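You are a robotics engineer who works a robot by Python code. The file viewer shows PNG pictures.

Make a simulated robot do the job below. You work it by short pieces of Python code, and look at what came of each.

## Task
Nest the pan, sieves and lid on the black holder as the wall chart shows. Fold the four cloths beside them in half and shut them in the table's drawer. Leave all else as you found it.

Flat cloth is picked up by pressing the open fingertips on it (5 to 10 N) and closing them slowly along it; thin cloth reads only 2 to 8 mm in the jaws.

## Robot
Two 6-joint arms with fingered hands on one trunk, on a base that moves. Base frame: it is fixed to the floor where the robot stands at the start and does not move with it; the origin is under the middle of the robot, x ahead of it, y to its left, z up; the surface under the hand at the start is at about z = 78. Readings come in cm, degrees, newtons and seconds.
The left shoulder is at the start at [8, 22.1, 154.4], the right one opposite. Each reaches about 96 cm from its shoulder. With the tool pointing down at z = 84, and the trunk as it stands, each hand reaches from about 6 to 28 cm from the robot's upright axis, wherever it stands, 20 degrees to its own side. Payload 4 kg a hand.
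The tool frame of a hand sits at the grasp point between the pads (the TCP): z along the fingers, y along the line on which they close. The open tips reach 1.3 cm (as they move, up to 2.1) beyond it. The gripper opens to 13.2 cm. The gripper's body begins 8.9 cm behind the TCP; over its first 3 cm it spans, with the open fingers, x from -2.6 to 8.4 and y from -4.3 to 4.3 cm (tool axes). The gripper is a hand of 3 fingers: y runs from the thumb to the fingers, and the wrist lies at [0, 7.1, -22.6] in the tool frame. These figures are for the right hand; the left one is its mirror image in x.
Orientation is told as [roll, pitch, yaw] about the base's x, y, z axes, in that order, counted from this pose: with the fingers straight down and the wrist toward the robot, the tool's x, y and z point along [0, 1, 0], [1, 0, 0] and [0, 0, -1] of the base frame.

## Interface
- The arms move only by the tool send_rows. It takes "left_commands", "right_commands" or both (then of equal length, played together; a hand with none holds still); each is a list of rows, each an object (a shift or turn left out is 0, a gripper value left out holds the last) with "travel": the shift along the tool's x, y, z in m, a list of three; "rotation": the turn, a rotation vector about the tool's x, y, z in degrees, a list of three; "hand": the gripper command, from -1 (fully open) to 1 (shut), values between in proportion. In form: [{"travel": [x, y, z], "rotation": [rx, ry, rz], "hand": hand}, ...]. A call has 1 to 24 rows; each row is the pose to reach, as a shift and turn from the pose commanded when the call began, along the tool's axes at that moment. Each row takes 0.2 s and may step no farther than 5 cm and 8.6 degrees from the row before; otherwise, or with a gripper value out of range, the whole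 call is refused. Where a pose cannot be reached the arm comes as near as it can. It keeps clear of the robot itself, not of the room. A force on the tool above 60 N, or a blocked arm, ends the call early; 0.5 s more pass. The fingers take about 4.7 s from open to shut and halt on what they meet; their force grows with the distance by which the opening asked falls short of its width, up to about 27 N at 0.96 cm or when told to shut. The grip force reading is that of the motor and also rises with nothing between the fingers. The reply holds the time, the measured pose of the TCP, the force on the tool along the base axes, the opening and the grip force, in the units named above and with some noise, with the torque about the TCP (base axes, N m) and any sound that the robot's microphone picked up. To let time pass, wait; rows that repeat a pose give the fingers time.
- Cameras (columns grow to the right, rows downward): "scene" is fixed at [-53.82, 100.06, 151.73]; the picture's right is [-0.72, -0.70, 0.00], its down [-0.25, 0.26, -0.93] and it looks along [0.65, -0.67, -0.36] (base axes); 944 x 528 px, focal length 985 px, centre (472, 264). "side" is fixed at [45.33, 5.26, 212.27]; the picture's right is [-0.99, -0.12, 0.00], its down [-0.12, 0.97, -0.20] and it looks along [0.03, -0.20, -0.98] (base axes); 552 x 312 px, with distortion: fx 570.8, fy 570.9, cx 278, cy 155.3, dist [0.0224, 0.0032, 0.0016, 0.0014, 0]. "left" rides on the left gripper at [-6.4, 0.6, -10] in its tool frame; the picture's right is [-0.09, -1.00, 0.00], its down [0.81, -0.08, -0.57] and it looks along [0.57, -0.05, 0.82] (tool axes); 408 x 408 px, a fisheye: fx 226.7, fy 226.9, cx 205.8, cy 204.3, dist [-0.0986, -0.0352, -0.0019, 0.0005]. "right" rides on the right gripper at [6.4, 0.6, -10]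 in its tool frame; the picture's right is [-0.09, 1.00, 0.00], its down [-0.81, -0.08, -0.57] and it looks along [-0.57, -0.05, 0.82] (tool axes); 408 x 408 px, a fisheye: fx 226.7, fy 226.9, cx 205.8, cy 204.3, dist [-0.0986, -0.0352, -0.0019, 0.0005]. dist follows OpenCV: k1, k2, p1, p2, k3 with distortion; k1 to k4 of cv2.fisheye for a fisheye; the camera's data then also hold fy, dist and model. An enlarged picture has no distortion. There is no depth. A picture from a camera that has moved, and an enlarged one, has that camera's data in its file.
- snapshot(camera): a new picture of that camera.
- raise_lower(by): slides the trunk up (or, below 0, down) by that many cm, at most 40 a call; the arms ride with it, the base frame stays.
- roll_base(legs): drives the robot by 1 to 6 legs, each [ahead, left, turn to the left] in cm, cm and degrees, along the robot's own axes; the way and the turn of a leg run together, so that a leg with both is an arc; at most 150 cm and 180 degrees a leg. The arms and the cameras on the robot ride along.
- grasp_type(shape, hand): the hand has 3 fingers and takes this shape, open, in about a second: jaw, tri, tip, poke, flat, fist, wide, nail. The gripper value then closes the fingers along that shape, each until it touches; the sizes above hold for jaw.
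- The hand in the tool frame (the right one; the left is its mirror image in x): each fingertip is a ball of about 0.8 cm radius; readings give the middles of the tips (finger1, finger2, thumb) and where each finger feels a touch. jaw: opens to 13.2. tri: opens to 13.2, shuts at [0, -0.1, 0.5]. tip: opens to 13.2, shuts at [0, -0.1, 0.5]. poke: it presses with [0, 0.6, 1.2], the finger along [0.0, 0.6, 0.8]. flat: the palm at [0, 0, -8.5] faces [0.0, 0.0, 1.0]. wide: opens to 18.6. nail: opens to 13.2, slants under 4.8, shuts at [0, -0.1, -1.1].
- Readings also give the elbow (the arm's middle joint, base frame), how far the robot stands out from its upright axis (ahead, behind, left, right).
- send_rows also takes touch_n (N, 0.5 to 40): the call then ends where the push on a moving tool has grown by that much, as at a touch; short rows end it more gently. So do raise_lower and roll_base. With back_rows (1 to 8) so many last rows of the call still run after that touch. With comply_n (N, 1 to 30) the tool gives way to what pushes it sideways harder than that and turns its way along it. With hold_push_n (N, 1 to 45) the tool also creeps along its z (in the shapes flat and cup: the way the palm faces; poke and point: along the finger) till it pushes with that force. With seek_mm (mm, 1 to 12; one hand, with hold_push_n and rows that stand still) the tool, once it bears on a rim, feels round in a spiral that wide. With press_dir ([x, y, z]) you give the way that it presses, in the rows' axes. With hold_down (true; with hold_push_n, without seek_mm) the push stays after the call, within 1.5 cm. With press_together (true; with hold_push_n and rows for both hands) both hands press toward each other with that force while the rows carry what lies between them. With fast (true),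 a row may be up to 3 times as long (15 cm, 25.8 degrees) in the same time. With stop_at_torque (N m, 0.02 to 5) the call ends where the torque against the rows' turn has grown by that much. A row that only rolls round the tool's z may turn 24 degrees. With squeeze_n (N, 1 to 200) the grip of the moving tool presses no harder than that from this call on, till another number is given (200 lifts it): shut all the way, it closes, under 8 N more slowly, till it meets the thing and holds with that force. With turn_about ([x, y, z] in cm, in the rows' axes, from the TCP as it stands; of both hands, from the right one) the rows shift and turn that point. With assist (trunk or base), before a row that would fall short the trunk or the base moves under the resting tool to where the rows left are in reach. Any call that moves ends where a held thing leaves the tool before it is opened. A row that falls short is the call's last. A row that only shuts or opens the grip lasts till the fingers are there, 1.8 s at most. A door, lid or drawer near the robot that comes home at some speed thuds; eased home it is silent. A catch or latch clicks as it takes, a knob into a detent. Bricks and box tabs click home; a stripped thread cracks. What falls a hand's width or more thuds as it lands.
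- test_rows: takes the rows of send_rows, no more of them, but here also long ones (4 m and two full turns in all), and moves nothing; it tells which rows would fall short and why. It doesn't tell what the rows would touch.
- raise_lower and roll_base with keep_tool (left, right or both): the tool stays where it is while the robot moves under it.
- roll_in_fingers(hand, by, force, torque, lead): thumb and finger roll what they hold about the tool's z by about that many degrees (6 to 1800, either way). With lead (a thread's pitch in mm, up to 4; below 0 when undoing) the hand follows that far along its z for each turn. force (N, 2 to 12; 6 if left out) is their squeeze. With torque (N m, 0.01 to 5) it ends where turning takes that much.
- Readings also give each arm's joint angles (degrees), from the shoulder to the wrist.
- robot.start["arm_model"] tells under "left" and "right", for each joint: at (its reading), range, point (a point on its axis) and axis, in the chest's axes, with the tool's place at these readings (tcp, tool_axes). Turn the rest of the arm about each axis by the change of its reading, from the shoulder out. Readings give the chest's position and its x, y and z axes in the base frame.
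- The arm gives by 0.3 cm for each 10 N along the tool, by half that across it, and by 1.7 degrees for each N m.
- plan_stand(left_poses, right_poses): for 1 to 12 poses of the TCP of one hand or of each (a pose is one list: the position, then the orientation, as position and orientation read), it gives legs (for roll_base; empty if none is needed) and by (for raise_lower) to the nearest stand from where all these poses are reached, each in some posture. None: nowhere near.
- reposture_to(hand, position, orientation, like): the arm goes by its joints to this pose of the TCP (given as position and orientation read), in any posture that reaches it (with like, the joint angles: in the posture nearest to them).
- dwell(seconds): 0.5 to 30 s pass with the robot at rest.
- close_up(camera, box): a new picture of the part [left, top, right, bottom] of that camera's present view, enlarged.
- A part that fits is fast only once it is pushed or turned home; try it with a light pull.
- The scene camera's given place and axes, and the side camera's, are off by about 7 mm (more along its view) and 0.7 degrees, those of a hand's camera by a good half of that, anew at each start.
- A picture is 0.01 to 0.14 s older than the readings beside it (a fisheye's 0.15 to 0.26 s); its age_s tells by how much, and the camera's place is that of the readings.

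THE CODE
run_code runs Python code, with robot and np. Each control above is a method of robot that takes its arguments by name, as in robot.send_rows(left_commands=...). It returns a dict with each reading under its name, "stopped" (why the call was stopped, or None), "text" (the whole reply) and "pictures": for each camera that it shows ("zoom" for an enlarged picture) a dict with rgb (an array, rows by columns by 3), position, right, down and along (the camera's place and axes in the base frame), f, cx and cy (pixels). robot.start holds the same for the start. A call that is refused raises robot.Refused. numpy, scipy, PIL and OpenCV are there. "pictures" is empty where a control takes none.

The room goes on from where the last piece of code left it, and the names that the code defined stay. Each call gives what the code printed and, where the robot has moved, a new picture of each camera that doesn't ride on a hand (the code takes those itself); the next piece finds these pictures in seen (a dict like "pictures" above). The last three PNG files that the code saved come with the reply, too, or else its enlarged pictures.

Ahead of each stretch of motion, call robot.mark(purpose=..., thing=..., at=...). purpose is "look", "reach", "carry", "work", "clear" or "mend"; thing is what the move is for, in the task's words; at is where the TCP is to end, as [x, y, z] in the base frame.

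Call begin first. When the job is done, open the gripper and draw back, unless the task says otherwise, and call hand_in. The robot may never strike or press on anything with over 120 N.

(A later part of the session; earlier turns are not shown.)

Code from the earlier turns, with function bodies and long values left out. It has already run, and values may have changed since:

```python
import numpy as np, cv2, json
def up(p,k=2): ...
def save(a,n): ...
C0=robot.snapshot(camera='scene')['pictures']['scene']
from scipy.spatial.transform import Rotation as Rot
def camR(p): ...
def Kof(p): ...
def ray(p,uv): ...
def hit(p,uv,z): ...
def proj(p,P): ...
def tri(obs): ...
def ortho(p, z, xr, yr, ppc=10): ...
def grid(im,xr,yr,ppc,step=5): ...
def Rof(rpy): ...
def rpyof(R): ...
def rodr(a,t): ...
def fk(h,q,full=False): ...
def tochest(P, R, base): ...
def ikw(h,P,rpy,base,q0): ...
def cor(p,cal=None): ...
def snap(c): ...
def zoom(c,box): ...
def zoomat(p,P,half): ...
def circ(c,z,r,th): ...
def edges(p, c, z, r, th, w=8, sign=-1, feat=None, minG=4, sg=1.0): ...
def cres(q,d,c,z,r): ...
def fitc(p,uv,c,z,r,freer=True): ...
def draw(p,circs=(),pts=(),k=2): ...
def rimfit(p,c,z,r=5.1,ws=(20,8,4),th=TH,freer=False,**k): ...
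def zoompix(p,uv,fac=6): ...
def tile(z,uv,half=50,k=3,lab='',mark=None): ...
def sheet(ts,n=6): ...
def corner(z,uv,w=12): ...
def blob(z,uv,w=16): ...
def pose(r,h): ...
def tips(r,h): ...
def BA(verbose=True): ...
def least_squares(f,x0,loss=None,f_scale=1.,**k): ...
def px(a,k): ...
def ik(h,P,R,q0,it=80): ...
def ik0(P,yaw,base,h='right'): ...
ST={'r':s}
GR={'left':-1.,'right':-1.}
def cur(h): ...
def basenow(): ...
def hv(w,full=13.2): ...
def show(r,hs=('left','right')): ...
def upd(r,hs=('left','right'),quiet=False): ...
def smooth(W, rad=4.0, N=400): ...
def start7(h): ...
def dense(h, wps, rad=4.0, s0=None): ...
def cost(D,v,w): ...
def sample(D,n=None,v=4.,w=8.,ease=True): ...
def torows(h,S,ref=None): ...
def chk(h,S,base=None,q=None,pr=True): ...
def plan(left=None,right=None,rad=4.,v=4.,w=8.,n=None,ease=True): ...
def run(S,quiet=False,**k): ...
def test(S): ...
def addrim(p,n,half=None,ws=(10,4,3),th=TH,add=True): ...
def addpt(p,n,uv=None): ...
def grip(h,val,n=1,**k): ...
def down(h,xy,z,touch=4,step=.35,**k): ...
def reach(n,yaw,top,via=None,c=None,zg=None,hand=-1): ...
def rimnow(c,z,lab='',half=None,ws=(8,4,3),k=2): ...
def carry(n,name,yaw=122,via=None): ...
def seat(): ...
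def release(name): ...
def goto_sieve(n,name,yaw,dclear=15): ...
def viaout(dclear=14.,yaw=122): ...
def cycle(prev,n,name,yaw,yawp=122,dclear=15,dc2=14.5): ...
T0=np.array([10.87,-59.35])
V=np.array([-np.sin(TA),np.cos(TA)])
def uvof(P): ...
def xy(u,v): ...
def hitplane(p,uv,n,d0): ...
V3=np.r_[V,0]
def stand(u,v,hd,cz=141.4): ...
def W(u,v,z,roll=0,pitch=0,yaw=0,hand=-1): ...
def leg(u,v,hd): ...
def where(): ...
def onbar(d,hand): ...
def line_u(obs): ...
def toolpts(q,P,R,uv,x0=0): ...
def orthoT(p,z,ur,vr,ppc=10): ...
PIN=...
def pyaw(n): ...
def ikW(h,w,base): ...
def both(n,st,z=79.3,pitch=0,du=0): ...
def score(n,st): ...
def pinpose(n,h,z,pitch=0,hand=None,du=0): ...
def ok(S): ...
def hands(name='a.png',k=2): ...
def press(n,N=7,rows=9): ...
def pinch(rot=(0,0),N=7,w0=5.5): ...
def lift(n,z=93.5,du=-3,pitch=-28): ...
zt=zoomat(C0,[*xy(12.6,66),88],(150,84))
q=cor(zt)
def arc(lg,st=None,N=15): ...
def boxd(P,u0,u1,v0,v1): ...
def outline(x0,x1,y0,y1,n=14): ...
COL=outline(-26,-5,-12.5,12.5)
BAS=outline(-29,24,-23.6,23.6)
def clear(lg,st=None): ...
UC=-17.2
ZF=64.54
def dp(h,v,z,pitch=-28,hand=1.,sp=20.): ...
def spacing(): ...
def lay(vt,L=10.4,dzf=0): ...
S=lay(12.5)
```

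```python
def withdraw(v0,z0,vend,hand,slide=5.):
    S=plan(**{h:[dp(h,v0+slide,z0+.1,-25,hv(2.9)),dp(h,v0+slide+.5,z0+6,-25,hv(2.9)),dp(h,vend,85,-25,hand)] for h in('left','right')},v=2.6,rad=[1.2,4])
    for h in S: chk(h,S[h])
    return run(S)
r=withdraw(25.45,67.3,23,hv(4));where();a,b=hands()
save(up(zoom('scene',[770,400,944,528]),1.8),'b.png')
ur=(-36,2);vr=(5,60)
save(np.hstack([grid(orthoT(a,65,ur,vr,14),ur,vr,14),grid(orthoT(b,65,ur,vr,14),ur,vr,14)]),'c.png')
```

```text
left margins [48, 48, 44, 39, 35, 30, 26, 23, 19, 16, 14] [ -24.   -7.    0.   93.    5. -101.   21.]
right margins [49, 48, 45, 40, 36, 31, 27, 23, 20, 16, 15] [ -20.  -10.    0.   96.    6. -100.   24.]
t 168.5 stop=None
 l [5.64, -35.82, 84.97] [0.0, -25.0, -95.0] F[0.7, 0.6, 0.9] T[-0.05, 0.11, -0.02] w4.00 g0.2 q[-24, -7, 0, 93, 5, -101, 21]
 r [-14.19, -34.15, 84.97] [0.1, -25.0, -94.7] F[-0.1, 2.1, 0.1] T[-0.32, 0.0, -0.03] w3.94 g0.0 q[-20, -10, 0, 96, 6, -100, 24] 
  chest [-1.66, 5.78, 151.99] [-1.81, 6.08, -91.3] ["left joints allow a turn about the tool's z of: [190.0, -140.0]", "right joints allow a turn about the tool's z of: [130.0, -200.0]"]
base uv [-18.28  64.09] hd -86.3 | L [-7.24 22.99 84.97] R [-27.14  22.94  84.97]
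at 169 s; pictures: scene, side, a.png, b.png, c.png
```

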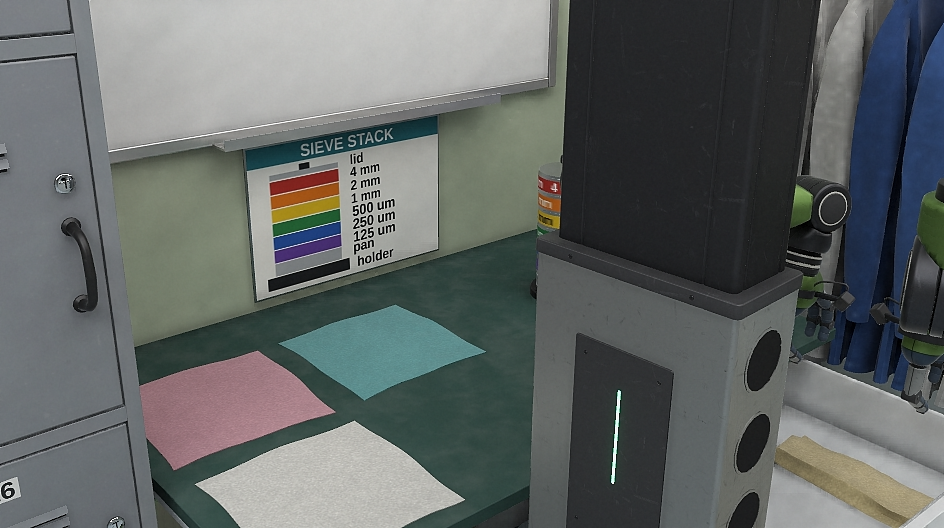

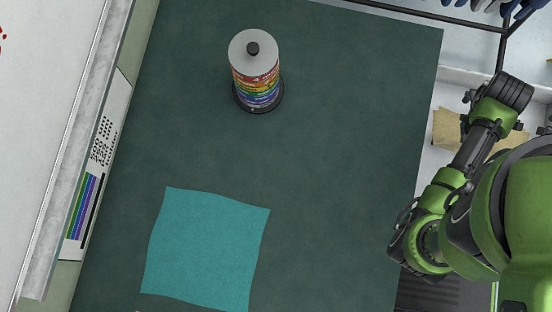

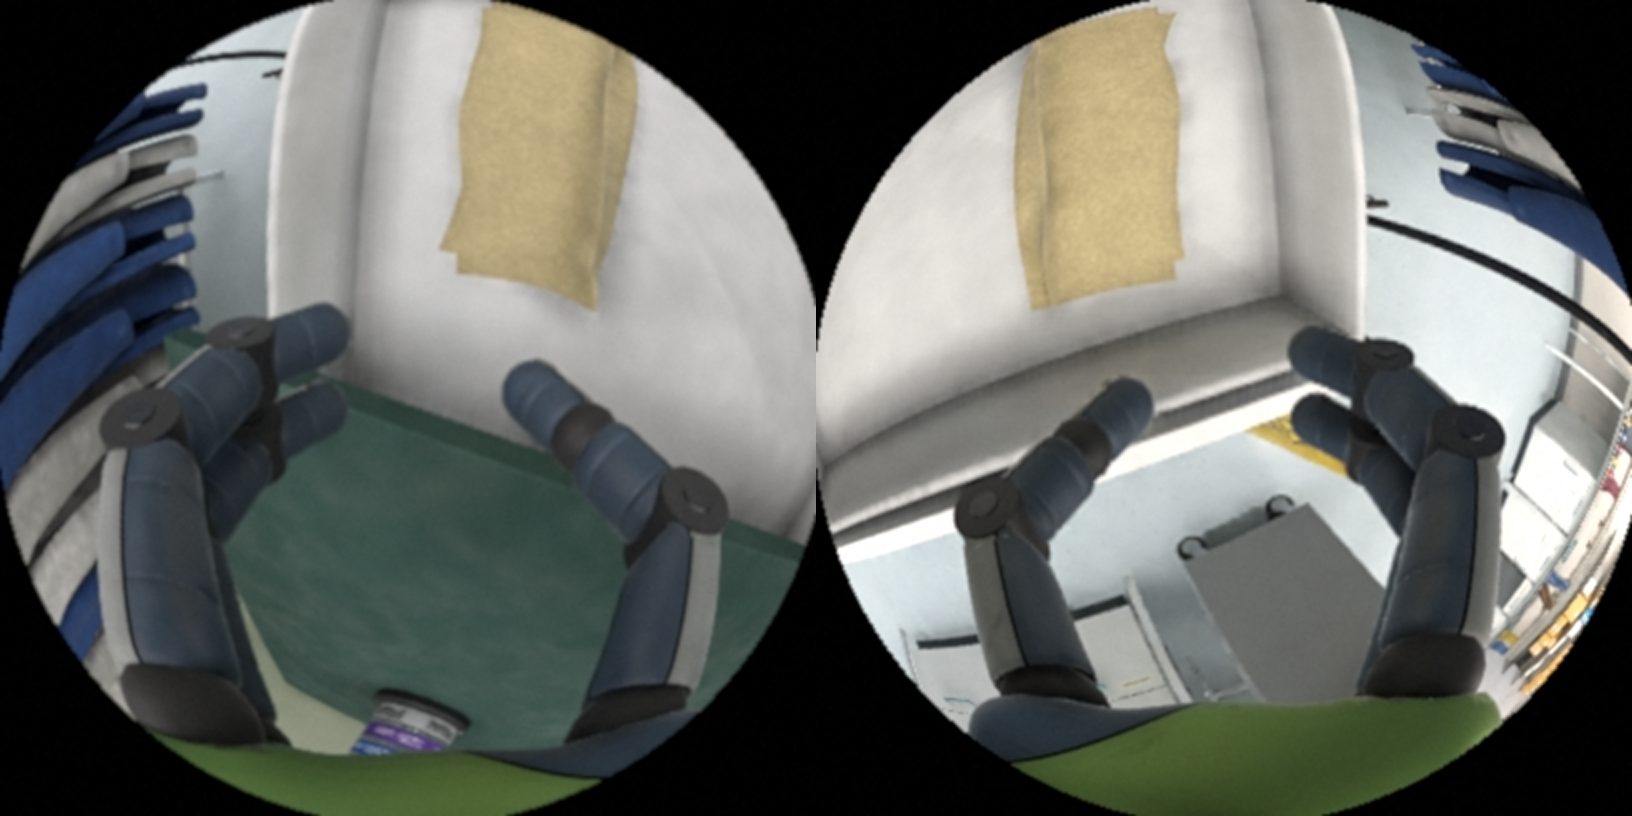

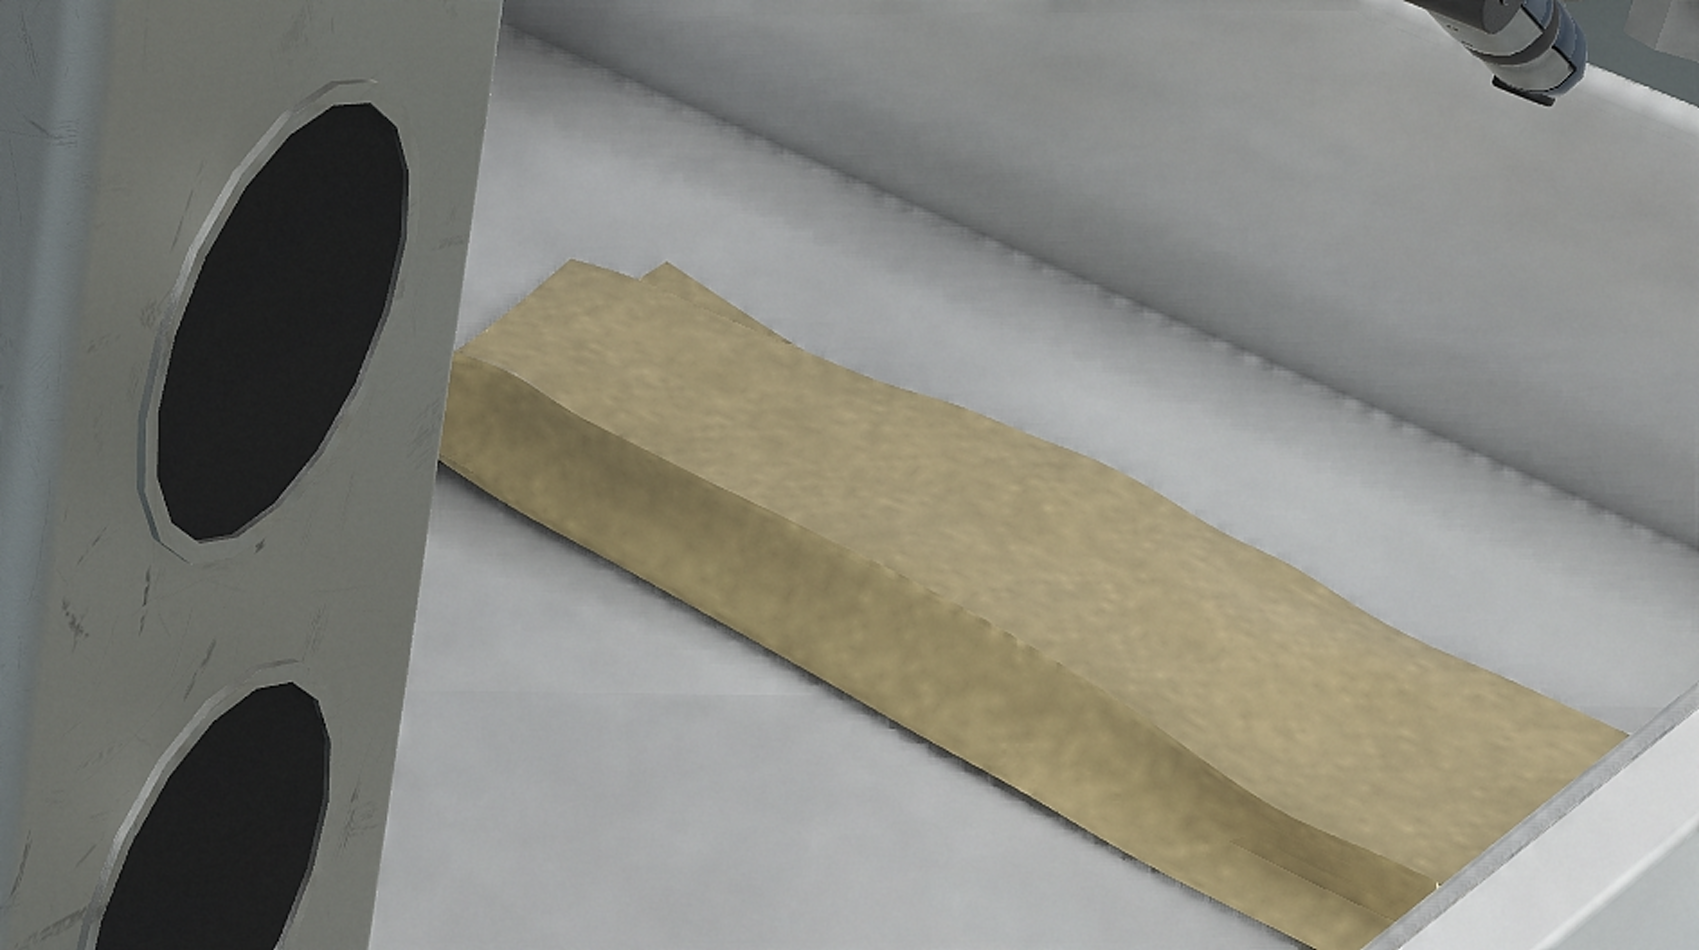

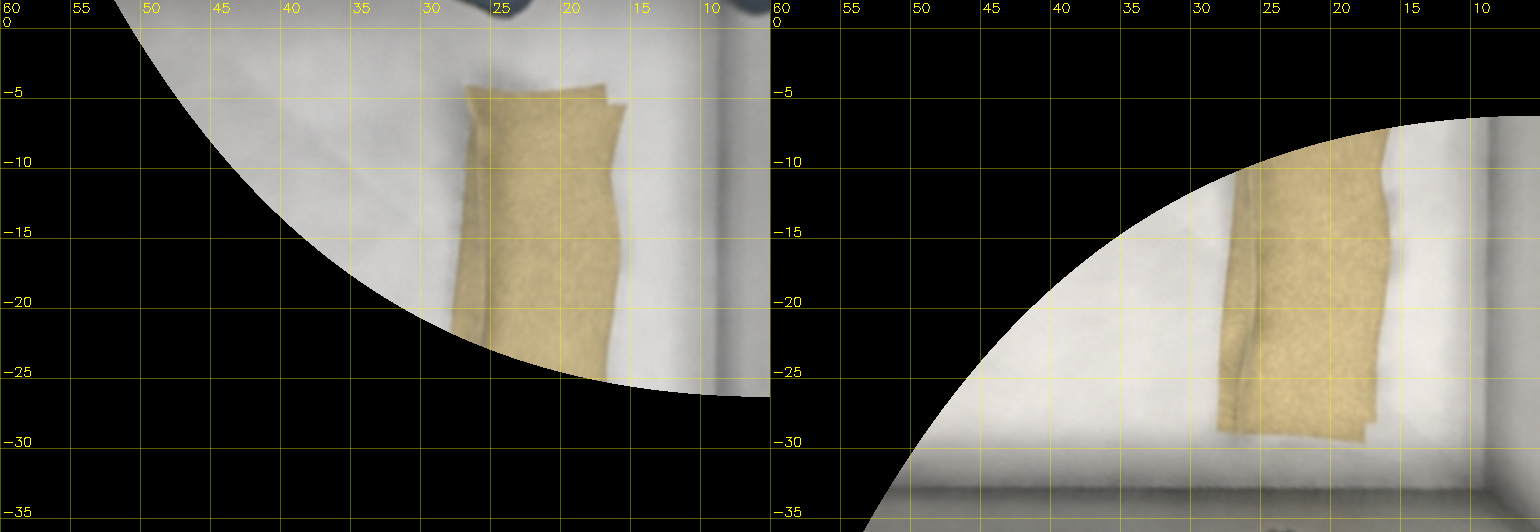

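```python
zS=zoom('scene',[770,400,944,528]);qs=cor(zS)
zL=zoom('left',[195,15,335,165]);zR=zoom('right',[75,0,205,165])
save(np.hstack([up(zL,2),up(zR,2)]),'a.png')
def curve_tri(q1,c1,q2,c2):
    c2=np.array(c2,float);t=np.linspace(0,len(c2)-1,300);C=np.c_[np.interp(t,range(len(c2)),c2[:,0]),np.interp(t,range(len(c2)),c2[:,1])];D2=ray(q2,C)
    out=[]
    for d in ray(q1,c1):
        n=np.cross(d,D2);e=np.abs(n@(q2['position']-q1['position']))/np.linalg.norm(n,axis=1);k=e.argmin()
        X,_=tri([(q1,proj(q1,q1['position']+20*d)),(q2,C[k])]);out.append([*uvof(X)[0],e[k]])
    return np.array(out)
ridge=px([(455,348),(500,366),(560,407),(720,485),(880,563),(1000,628),(1100,688),(1200,760),(1280,812),(1437,886)],1.8)
print(curve_tri(cor(a),px([(613,55),(607,110),(604,160),(600,200),(590,250)],2),qs,ridge))
print(curve_tri(cor(b),px([(1040-816,70),(1043-816,130),(1048-816,190),(1044-816,250)],2),qs,ridge))
foot=px([(440,460),(540,525),(900,722),(1100,835),(1315,948)],1.8)
print(curve_tri(cor(a),px([(637,80),(630,150),(612,220)],2),qs,foot))
```

```text
[[-24.85  26.35  66.03   0.01]
 [-18.55  25.61  66.52   0.01]
 [-14.63  25.62  66.69   0.02]
 [-11.84  25.67  66.76   0.03]
 [ -8.46  25.58  66.82   0.01]]
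[[-10.56  25.47  66.63   0.02]
 [-16.21  25.29  66.43   0.02]
 [-20.73  25.38  66.12   0.03]
 [-24.73  26.28  66.     0.02]]
[[-23.24  27.96  64.59   0.02]
 [-16.2   27.28  64.55   0.01]
 [-10.61  26.62  64.38   0.04]]
at 169 s; pictures: a.png
```

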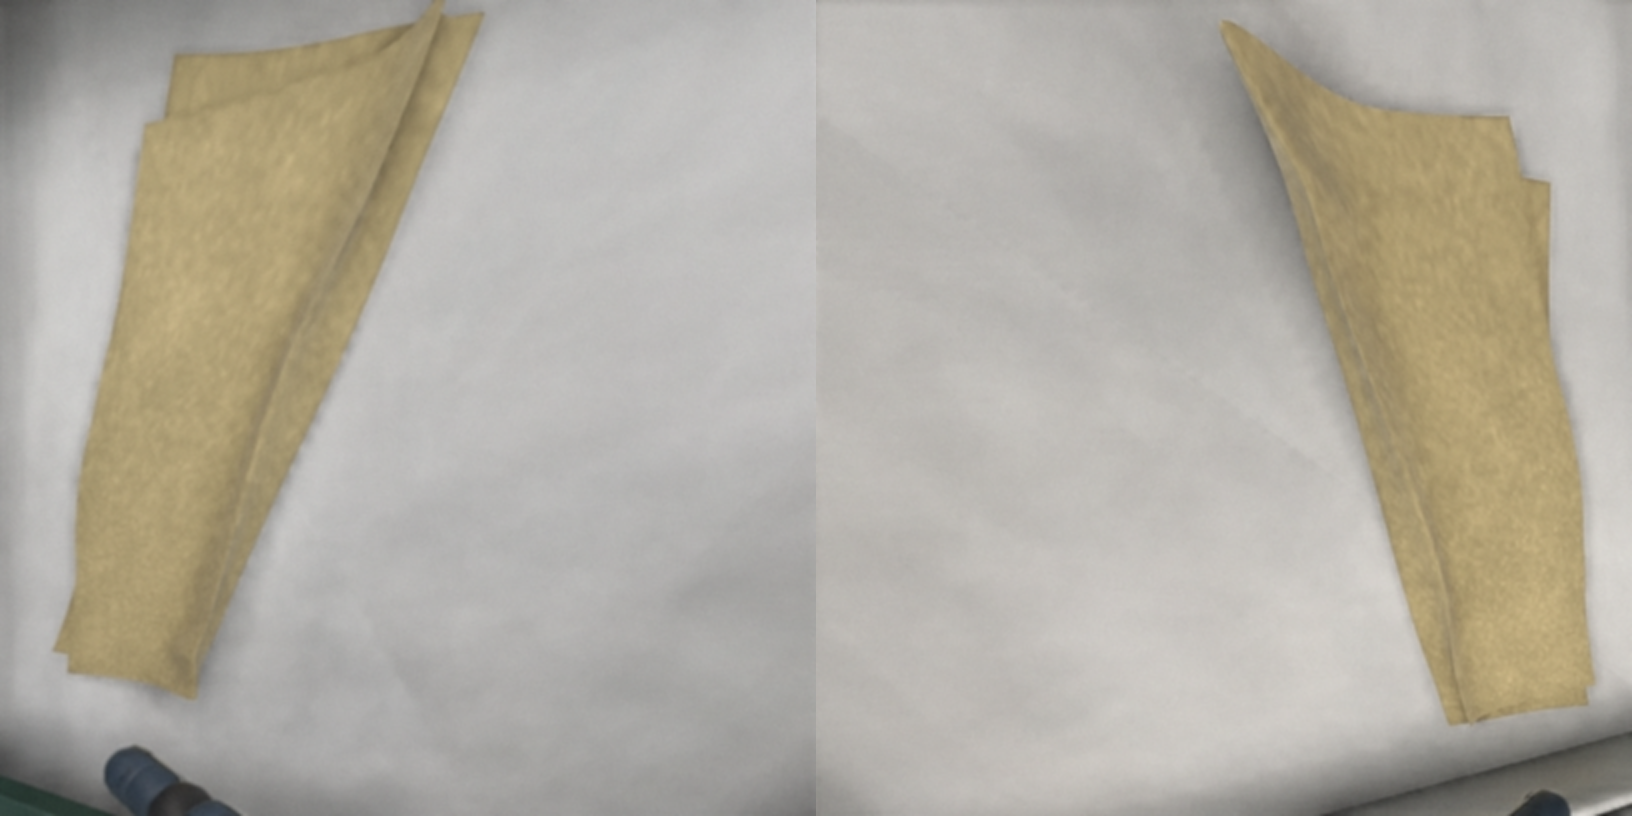

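```python
def legfrom(st,u,v,hd):
    D=np.array([u-st[0],v-st[1]]);h=st[2];th=np.radians(hd-h)
    c,s_=np.cos(np.radians(h)),np.sin(np.radians(h));d=np.array([c*D[0]+s_*D[1],-s_*D[0]+c*D[1]])
    if abs(th)>1e-3: d=np.linalg.solve(np.array([[np.sin(th),-(1-np.cos(th))],[1-np.cos(th),np.sin(th)]])/th,d)
    return [float(d[0]),float(d[1]),float(np.degrees(th))]
for st in [(-2,74,-8),(-2.5,75,-9),(-2,76,-12)]:
    clear(leg(*st));print(np.round(score('teal',st)));
    for B in [(-19,66,-85),(-19,70,-85)]: clear(legfrom(st,*B),st)
```

```text
leg [ 4.1 20.2 78.4] clear col-drawer 3.0 col-table 2.6 base-leg 12.0 hand-stack 17.0 hand-locker 38.1
[12. 35. 11. 46.]
leg [ -6.4 -19.3 -77. ] clear col-drawer 3.4 col-table 3.4 base-leg 12.0 hand-stack 17.6 hand-locker 38.1
leg [ -9.5 -16.3 -77. ] clear col-drawer 4.2 col-table 4.1 base-leg 12.0 hand-stack 18.5 hand-locker 38.1
leg [ 2.8 20.5 77.4] clear col-drawer 3.9 col-table 2.6 base-leg 11.4 hand-stack 17.6 hand-locker 37.8
[14. 30. 11. 44.]
leg [ -5.  -19.6 -76. ] clear col-drawer 4.4 col-table 3.4 base-leg 11.4 hand-stack 18.3 hand-locker 37.8
leg [ -8.2 -16.7 -76. ] clear col-drawer 5.2 col-table 4.1 base-leg 11.4 hand-stack 19.2 hand-locker 37.8
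leg [ 1.8 21.6 74.4] clear col-drawer 5.0 col-table 1.9 base-leg 10.9 hand-stack 17.6 hand-locker 39.1
[17. 24. 10. 49.]
leg [ -4.  -20.7 -73. ] clear col-drawer 5.5 col-table 2.6 base-leg 10.9 hand-stack 18.5 hand-locker 39.1
leg [ -7.3 -17.9 -73. ] clear col-drawer 6.5 col-table 3.2 base-leg 10.9 hand-stack 19.3 hand-locker 39.1
at 169 s; pictures: none, as the robot has not moved
```

```python
def approach(n):
    S={}
    wp={}
    for h in('left','right'):
        w=start7(h);t=np.array(pinpose(n,h,80.1,-.5));t[5]+=360*np.round((w[5]-t[5])/360)
        mid=w+(t-w)*.8;mid[2]=82.3;mid[4]=-9;mid[6]=t[6];wp[h]=[mid,t]
    S=plan(**wp,v=2.6,w=5,rad=2)
    for h in S: chk(h,S[h])
    return S
def goto_cloth(n,st):
    c=xy(*np.mean(PIN[n],0));robot.mark(purpose='reach',thing=n+' cloth',at=[float(c[0]),float(c[1]),79.5])
    r=upd(robot.roll_base(legs=[leg(*st)]));where()
    if r['stopped']: return r
    S=approach(n)
    if ok(S): r=run(S);where();hands()
    return r
r=goto_cloth('teal',(-2.5,75,-9))
```

```text
t 172.4 stop=None
 l [57.45, 13.23, 84.96] [0.1, -25.0, -17.9] F[-0.3, 0.6, 1.4] T[-0.08, 0.01, 0.0] w4.00 g0.0 q[-24, -7, 0, 93, 5, -100, 21]
 r [51.39, -5.68, 85.01] [0.0, -24.9, -17.5] F[-2.2, 0.7, 1.1] T[-0.11, -0.29, -0.02] w3.94 g0.2 q[-20, -10, 0, 96, 6, -100, 24] 
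  chest [15.25, 15.34, 151.99] [14.92, 15.42, -14.1] []
base uv [-2.42 74.84] hd -9.1 | L [40.14 76.33 84.96] R [35.74 56.97 85.01]
left margins [13, 11, 9, 8, 8, 8, 9] [ -16.   20.    0.   50.   16. -106.   24.]
right margins [13, 10, 7, 6, 6, 8, 10] [ -14.   28.    0.   38.    3. -105.    4.]
every row is in reach
t 174.6 stop=None
 l [62.34, 12.21, 80.07] [0.1, -0.5, -4.6] F[0.0, -0.1, 0.5] T[0.02, -0.01, 0.01] w5.47 g0.0 q[-16, 19, 0, 51, 16, -106, 25]
 r [60.74, -7.74, 80.1] [0.1, -0.7, -4.6] F[-1.2, 0.2, 0.4] T[-0.04, -0.19, 0.0] w5.44 g0.1 q[-14, 26, 0, 40, 3, -105, 4] 
  chest [15.44, 15.37, 151.99] [14.91, 15.42, -14.1] ["left joints allow a turn about the tool's z of: [200.0, -140.0]", "right joints allow a turn about the tool's z of: [170.0, -180.0]"]
base uv [-2.43 74.84] hd -9.1 | L [45.1  75.73 80.07] R [45.23 55.72 80.1 ]
at 175 s; pictures: scene, side, a.png
```

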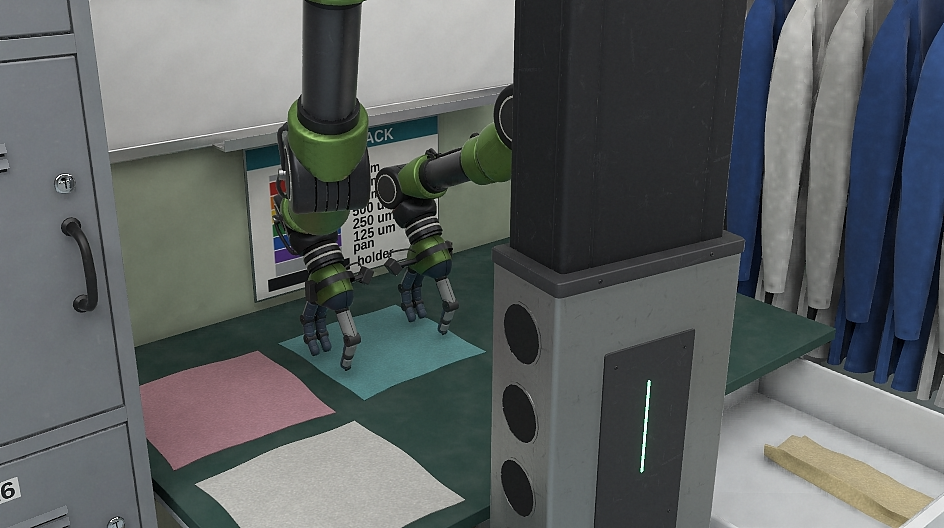

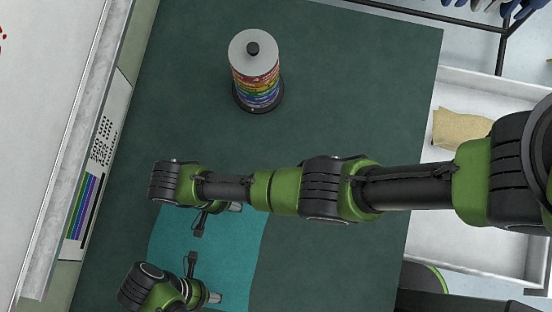

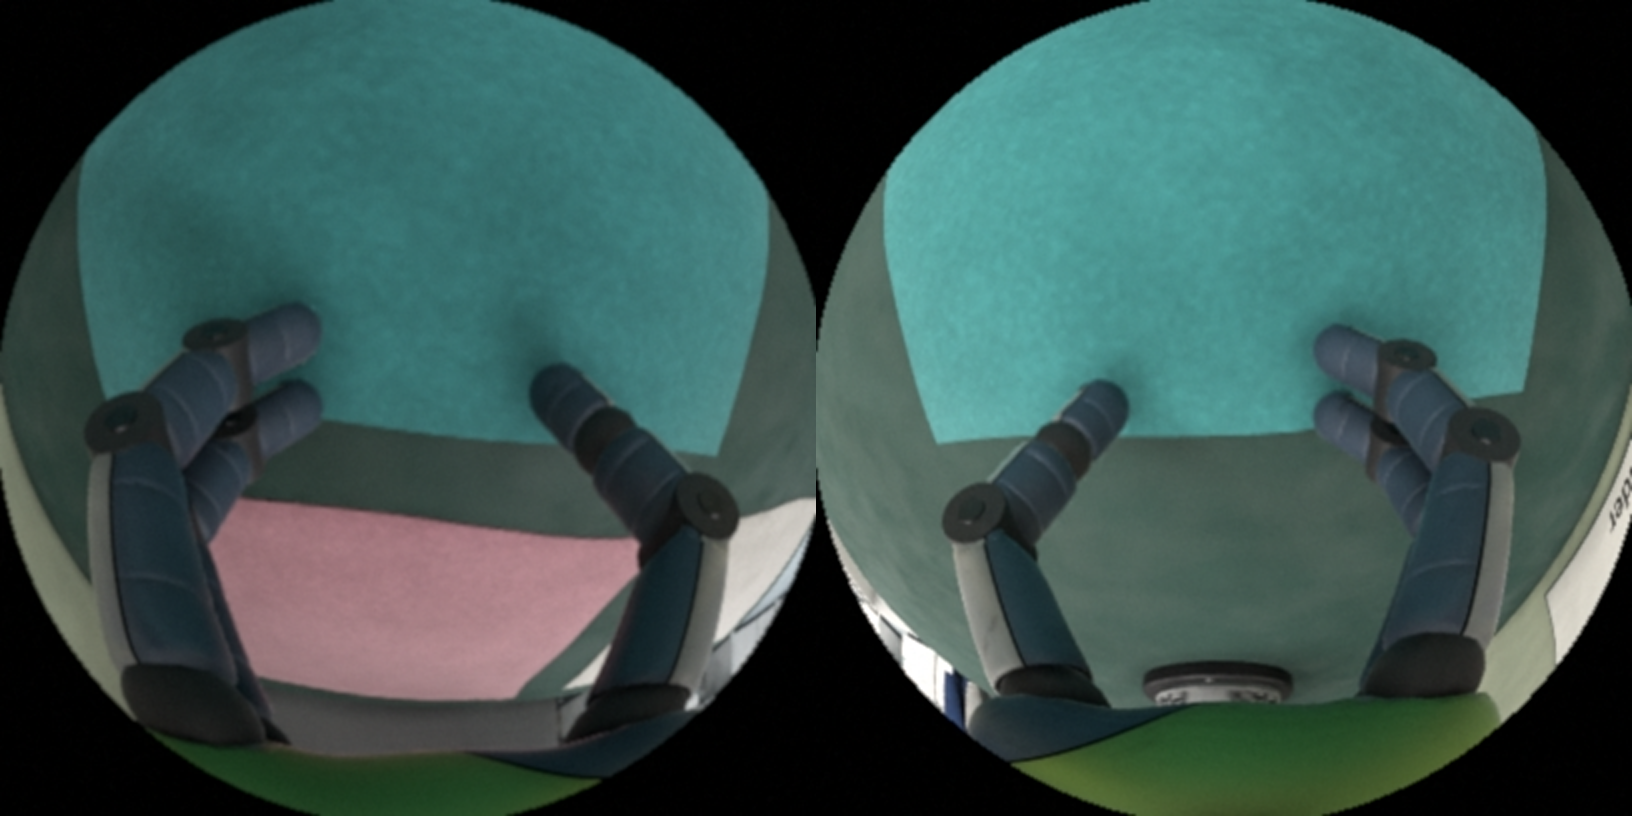

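```python
save(up(zoom('scene',[750,415,944,528]),1.8),'c.png')
def press(n,N=7,rows=7):
    S={h:np.tile(pinpose(n,h,79.8,-.5),(rows,1)) for h in('left','right')}
    return run(S,hold_push_n=N)
def shut():
    r=robot.send_rows(left_commands=[{'hand':1.}]*2,right_commands=[{'hand':1.}]*2,hold_push_n=7)
    GR['left']=GR['right']=1.;upd(r);print(r['left_fingertips'],r['right_fingertips']);return r
def grab(n):
    c=xy(*np.mean(PIN[n],0));robot.mark(purpose='work',thing=n+' cloth',at=[float(c[0]),float(c[1]),79.4])
    r=press(n)
    if not r['stopped']: r=shut()
    where();hands();z=zoomat(C0,[*c,82],(130,73));save(up(z,1.6),'b.png');return z
zt=grab('teal')
```

```text
t 176.3 stop=None
 l [62.42, 12.15, 79.51] [0.0, -0.3, -4.6] F[-0.4, -0.2, 8.6] T[0.06, 0.08, 0.04] w5.41 g0.0 q[-15, 20, 0, 48, 16, -105, 24]
 r [60.77, -7.75, 79.51] [-0.3, -0.1, -4.6] F[-1.6, 0.8, 8.6] T[-0.1, 0.07, 0.02] w5.38 g0.1 q[-14, 29, 0, 34, 3, -103, 4] 
  chest [15.27, 15.43, 152.0] [14.92, 15.42, -14.1] ['left_mean force: [-0.33, -0.22, 5.92]', 'right_mean force: [-1.17, 0.7, 6.38]', "left joints allow a turn about the tool's z of: [200.0, -140.0]", "right joints allow a turn about the tool's z of: [170.0, -180.0]"]
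t 180.7 stop=None
 l [62.45, 12.17, 79.03] [-0.1, -0.5, -4.6] F[0.7, 1.1, 8.1] T[-0.04, -0.01, 0.02] w0.70 g26.9 q[-15, 21, 0, 47, 16, -104, 24]
 r [60.87, -7.74, 79.36] [-0.3, -0.3, -4.6] F[0.5, 0.1, 8.1] T[-0.06, 0.05, 0.0] w1.22 g27.2 q[-14, 29, 0, 34, 3, -102, 4] 
  chest [15.34, 15.46, 152.0] [14.92, 15.42, -14.1] ['left_mean force: [0.89, 0.65, 6.96]', 'right_mean force: [0.07, 0.47, 8.72]', "left joints allow a turn about the tool's z of: [200.0, -140.0]", "right joints allow a turn about the tool's z of: [170.0, -180.0]"]
[[-1.2, -0.71, 0.08], [1.22, -0.05, -0.08], [0.03, -0.93, -0.12]] [[1.23, -0.34, 0.11], [-1.18, -0.21, 0.23], [0.03, -1.96, 0.08]]
base uv [-2.42 74.84] hd -9.1 | L [45.22 75.7  79.03] R [45.36 55.73 79.36]
at 181 s; pictures: scene, side, c.png, a.png, b.png
```

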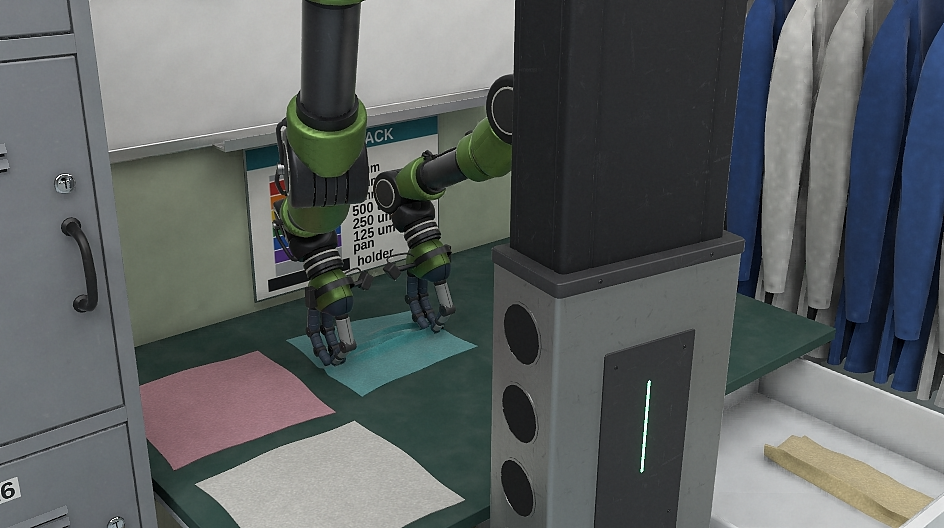

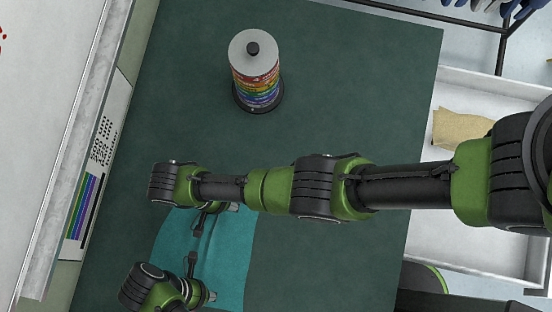

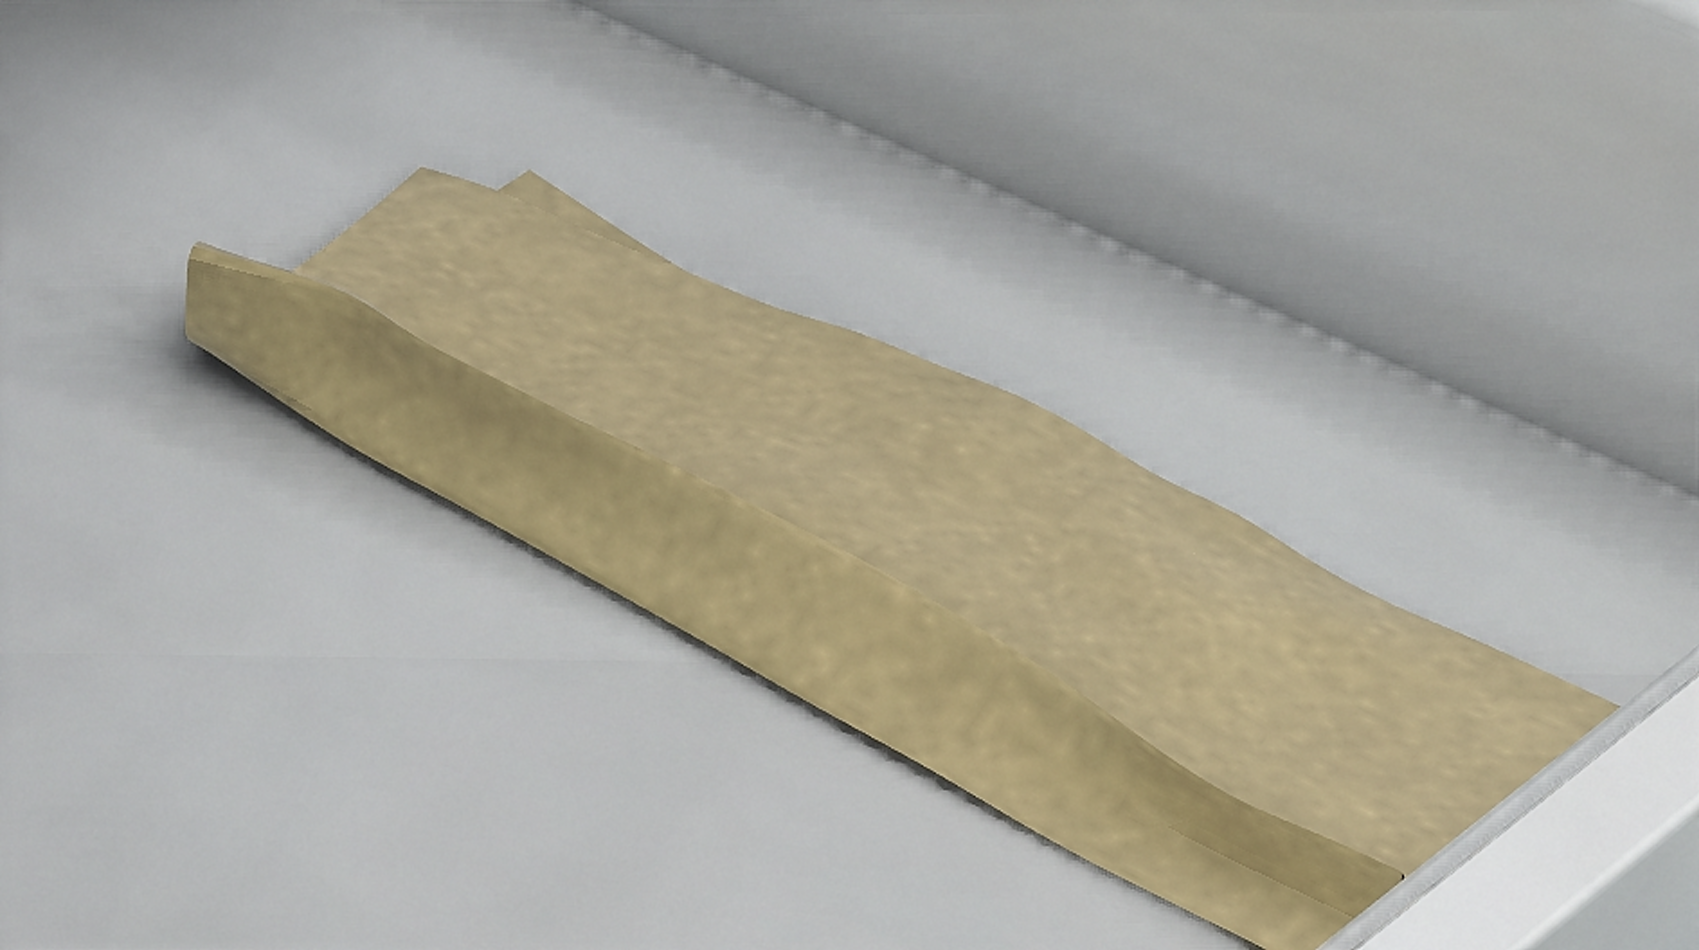

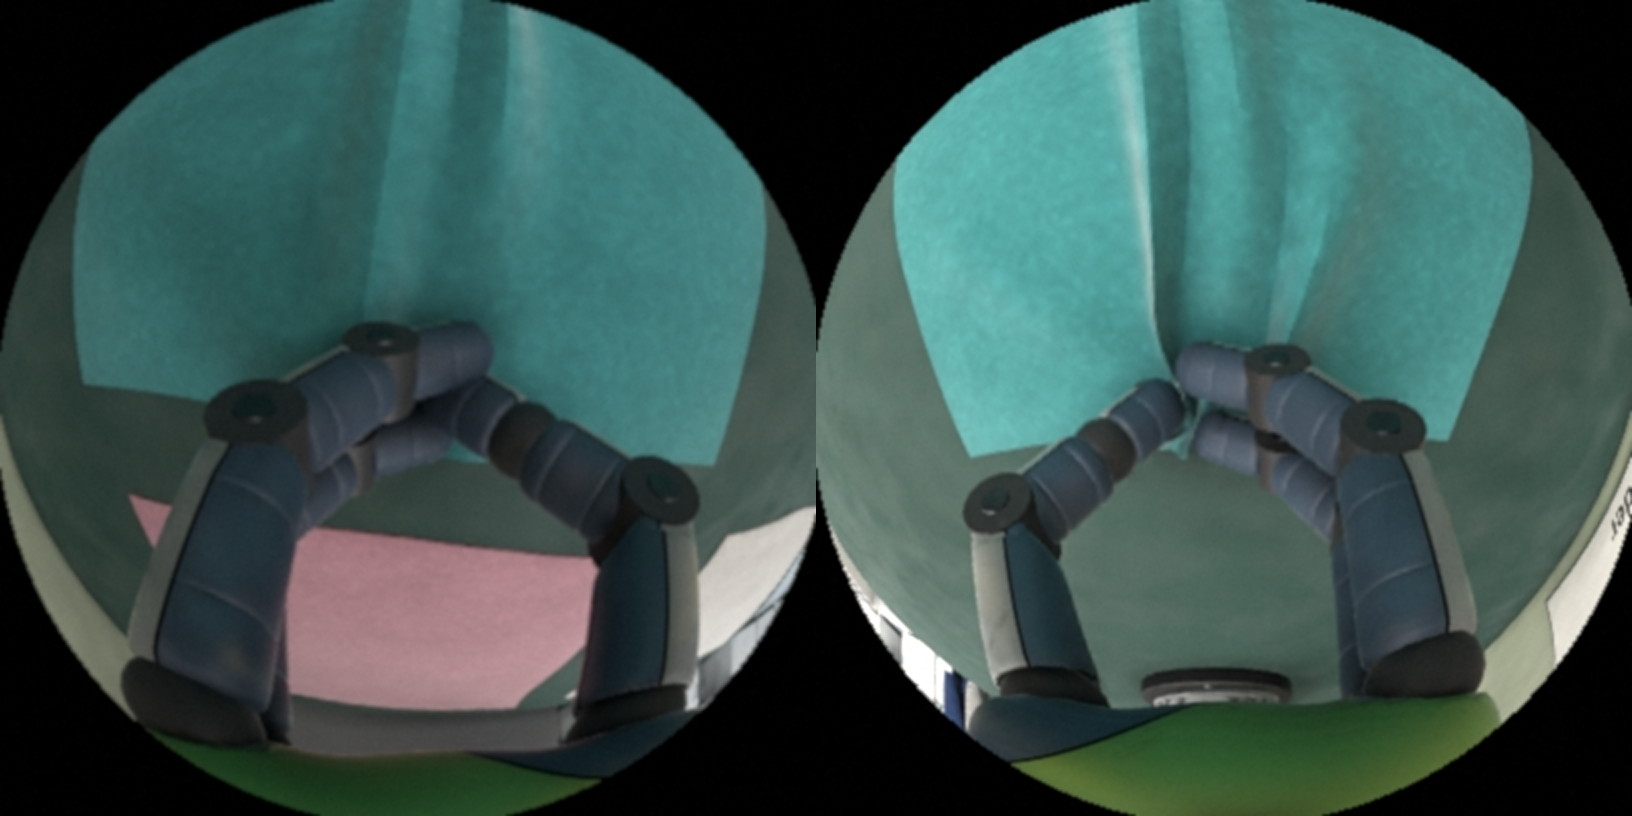

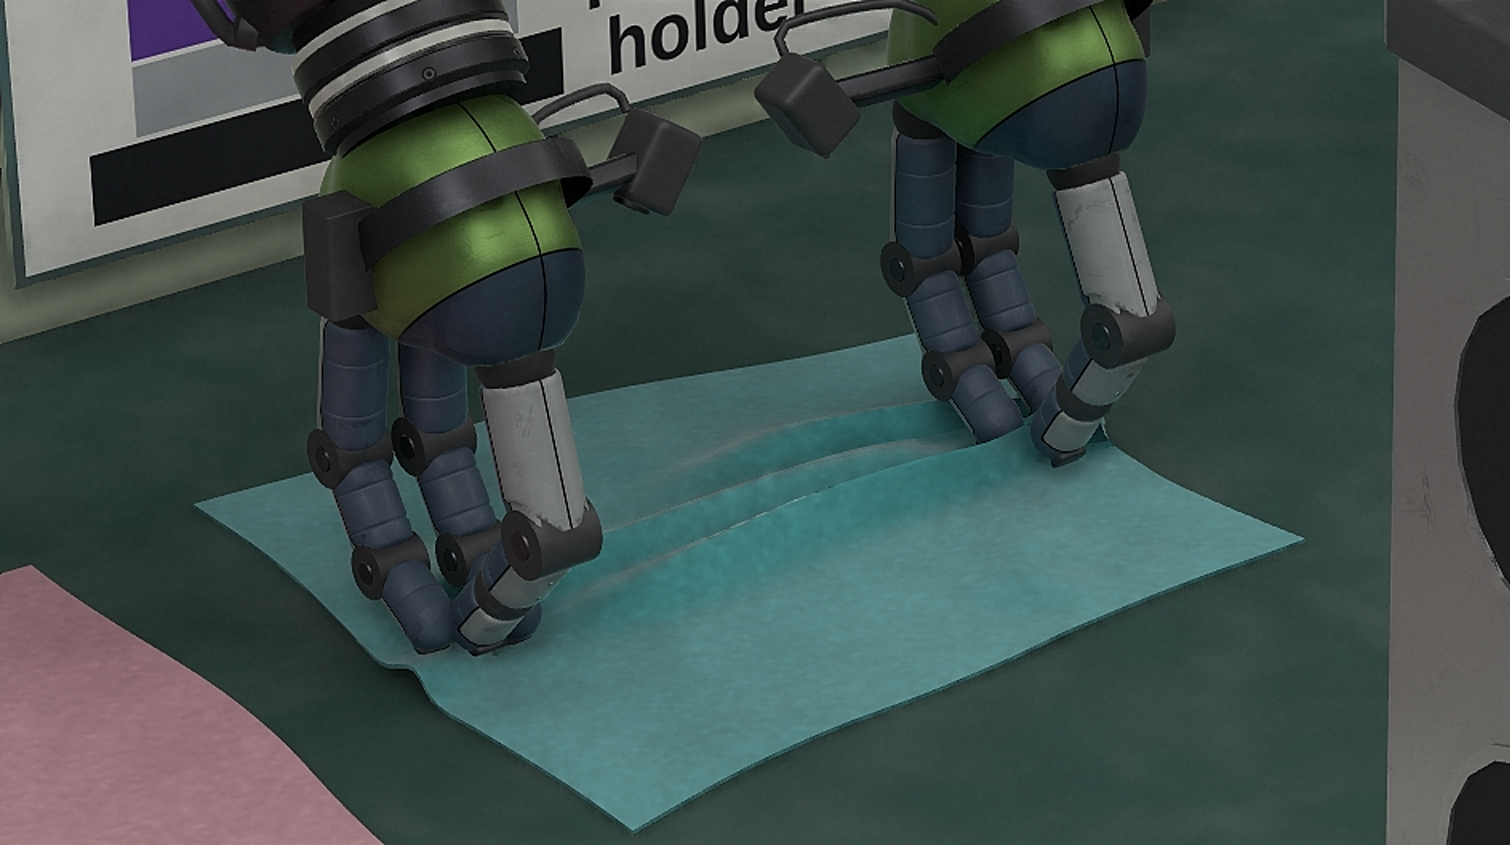

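```python
a,b=snap('left'),snap('right')
print('scene: nr, fl, nl',uvof(hit(cor(zt),px([(1304,539),(194,504),(634,829)],1.6),78.16))[:,:2].round(1).tolist())
print('right cam: nr, fr',uvof(hit(cor(b),px([(971-816,457),(1449-816,440)],2),78.16))[:,:2].round(1).tolist())
print('left cam: nl, fl',uvof(hit(cor(a),px([(714,465),(83,383)],2),78.16))[:,:2].round(1).tolist())
za_=zoom('left',[165,145,265,245]);zb_=zoom('right',[140,150,240,250]);save(np.hstack([up(za_),up(zb_)]),'a.png')
save(up(zoomat(C0,[*xy(45,76),79.5],(79,44)),1.7),'b.png')
```

```text
scene: nr, fl, nl [[35.0, 53.4], [57.8, 77.0], [33.4, 78.3]]
right cam: nr, fr [[35.0, 53.3], [53.8, 52.3]]
left cam: nl, fl [[33.4, 78.2], [57.8, 76.9]]
at 181 s; pictures: a.png, b.png
```

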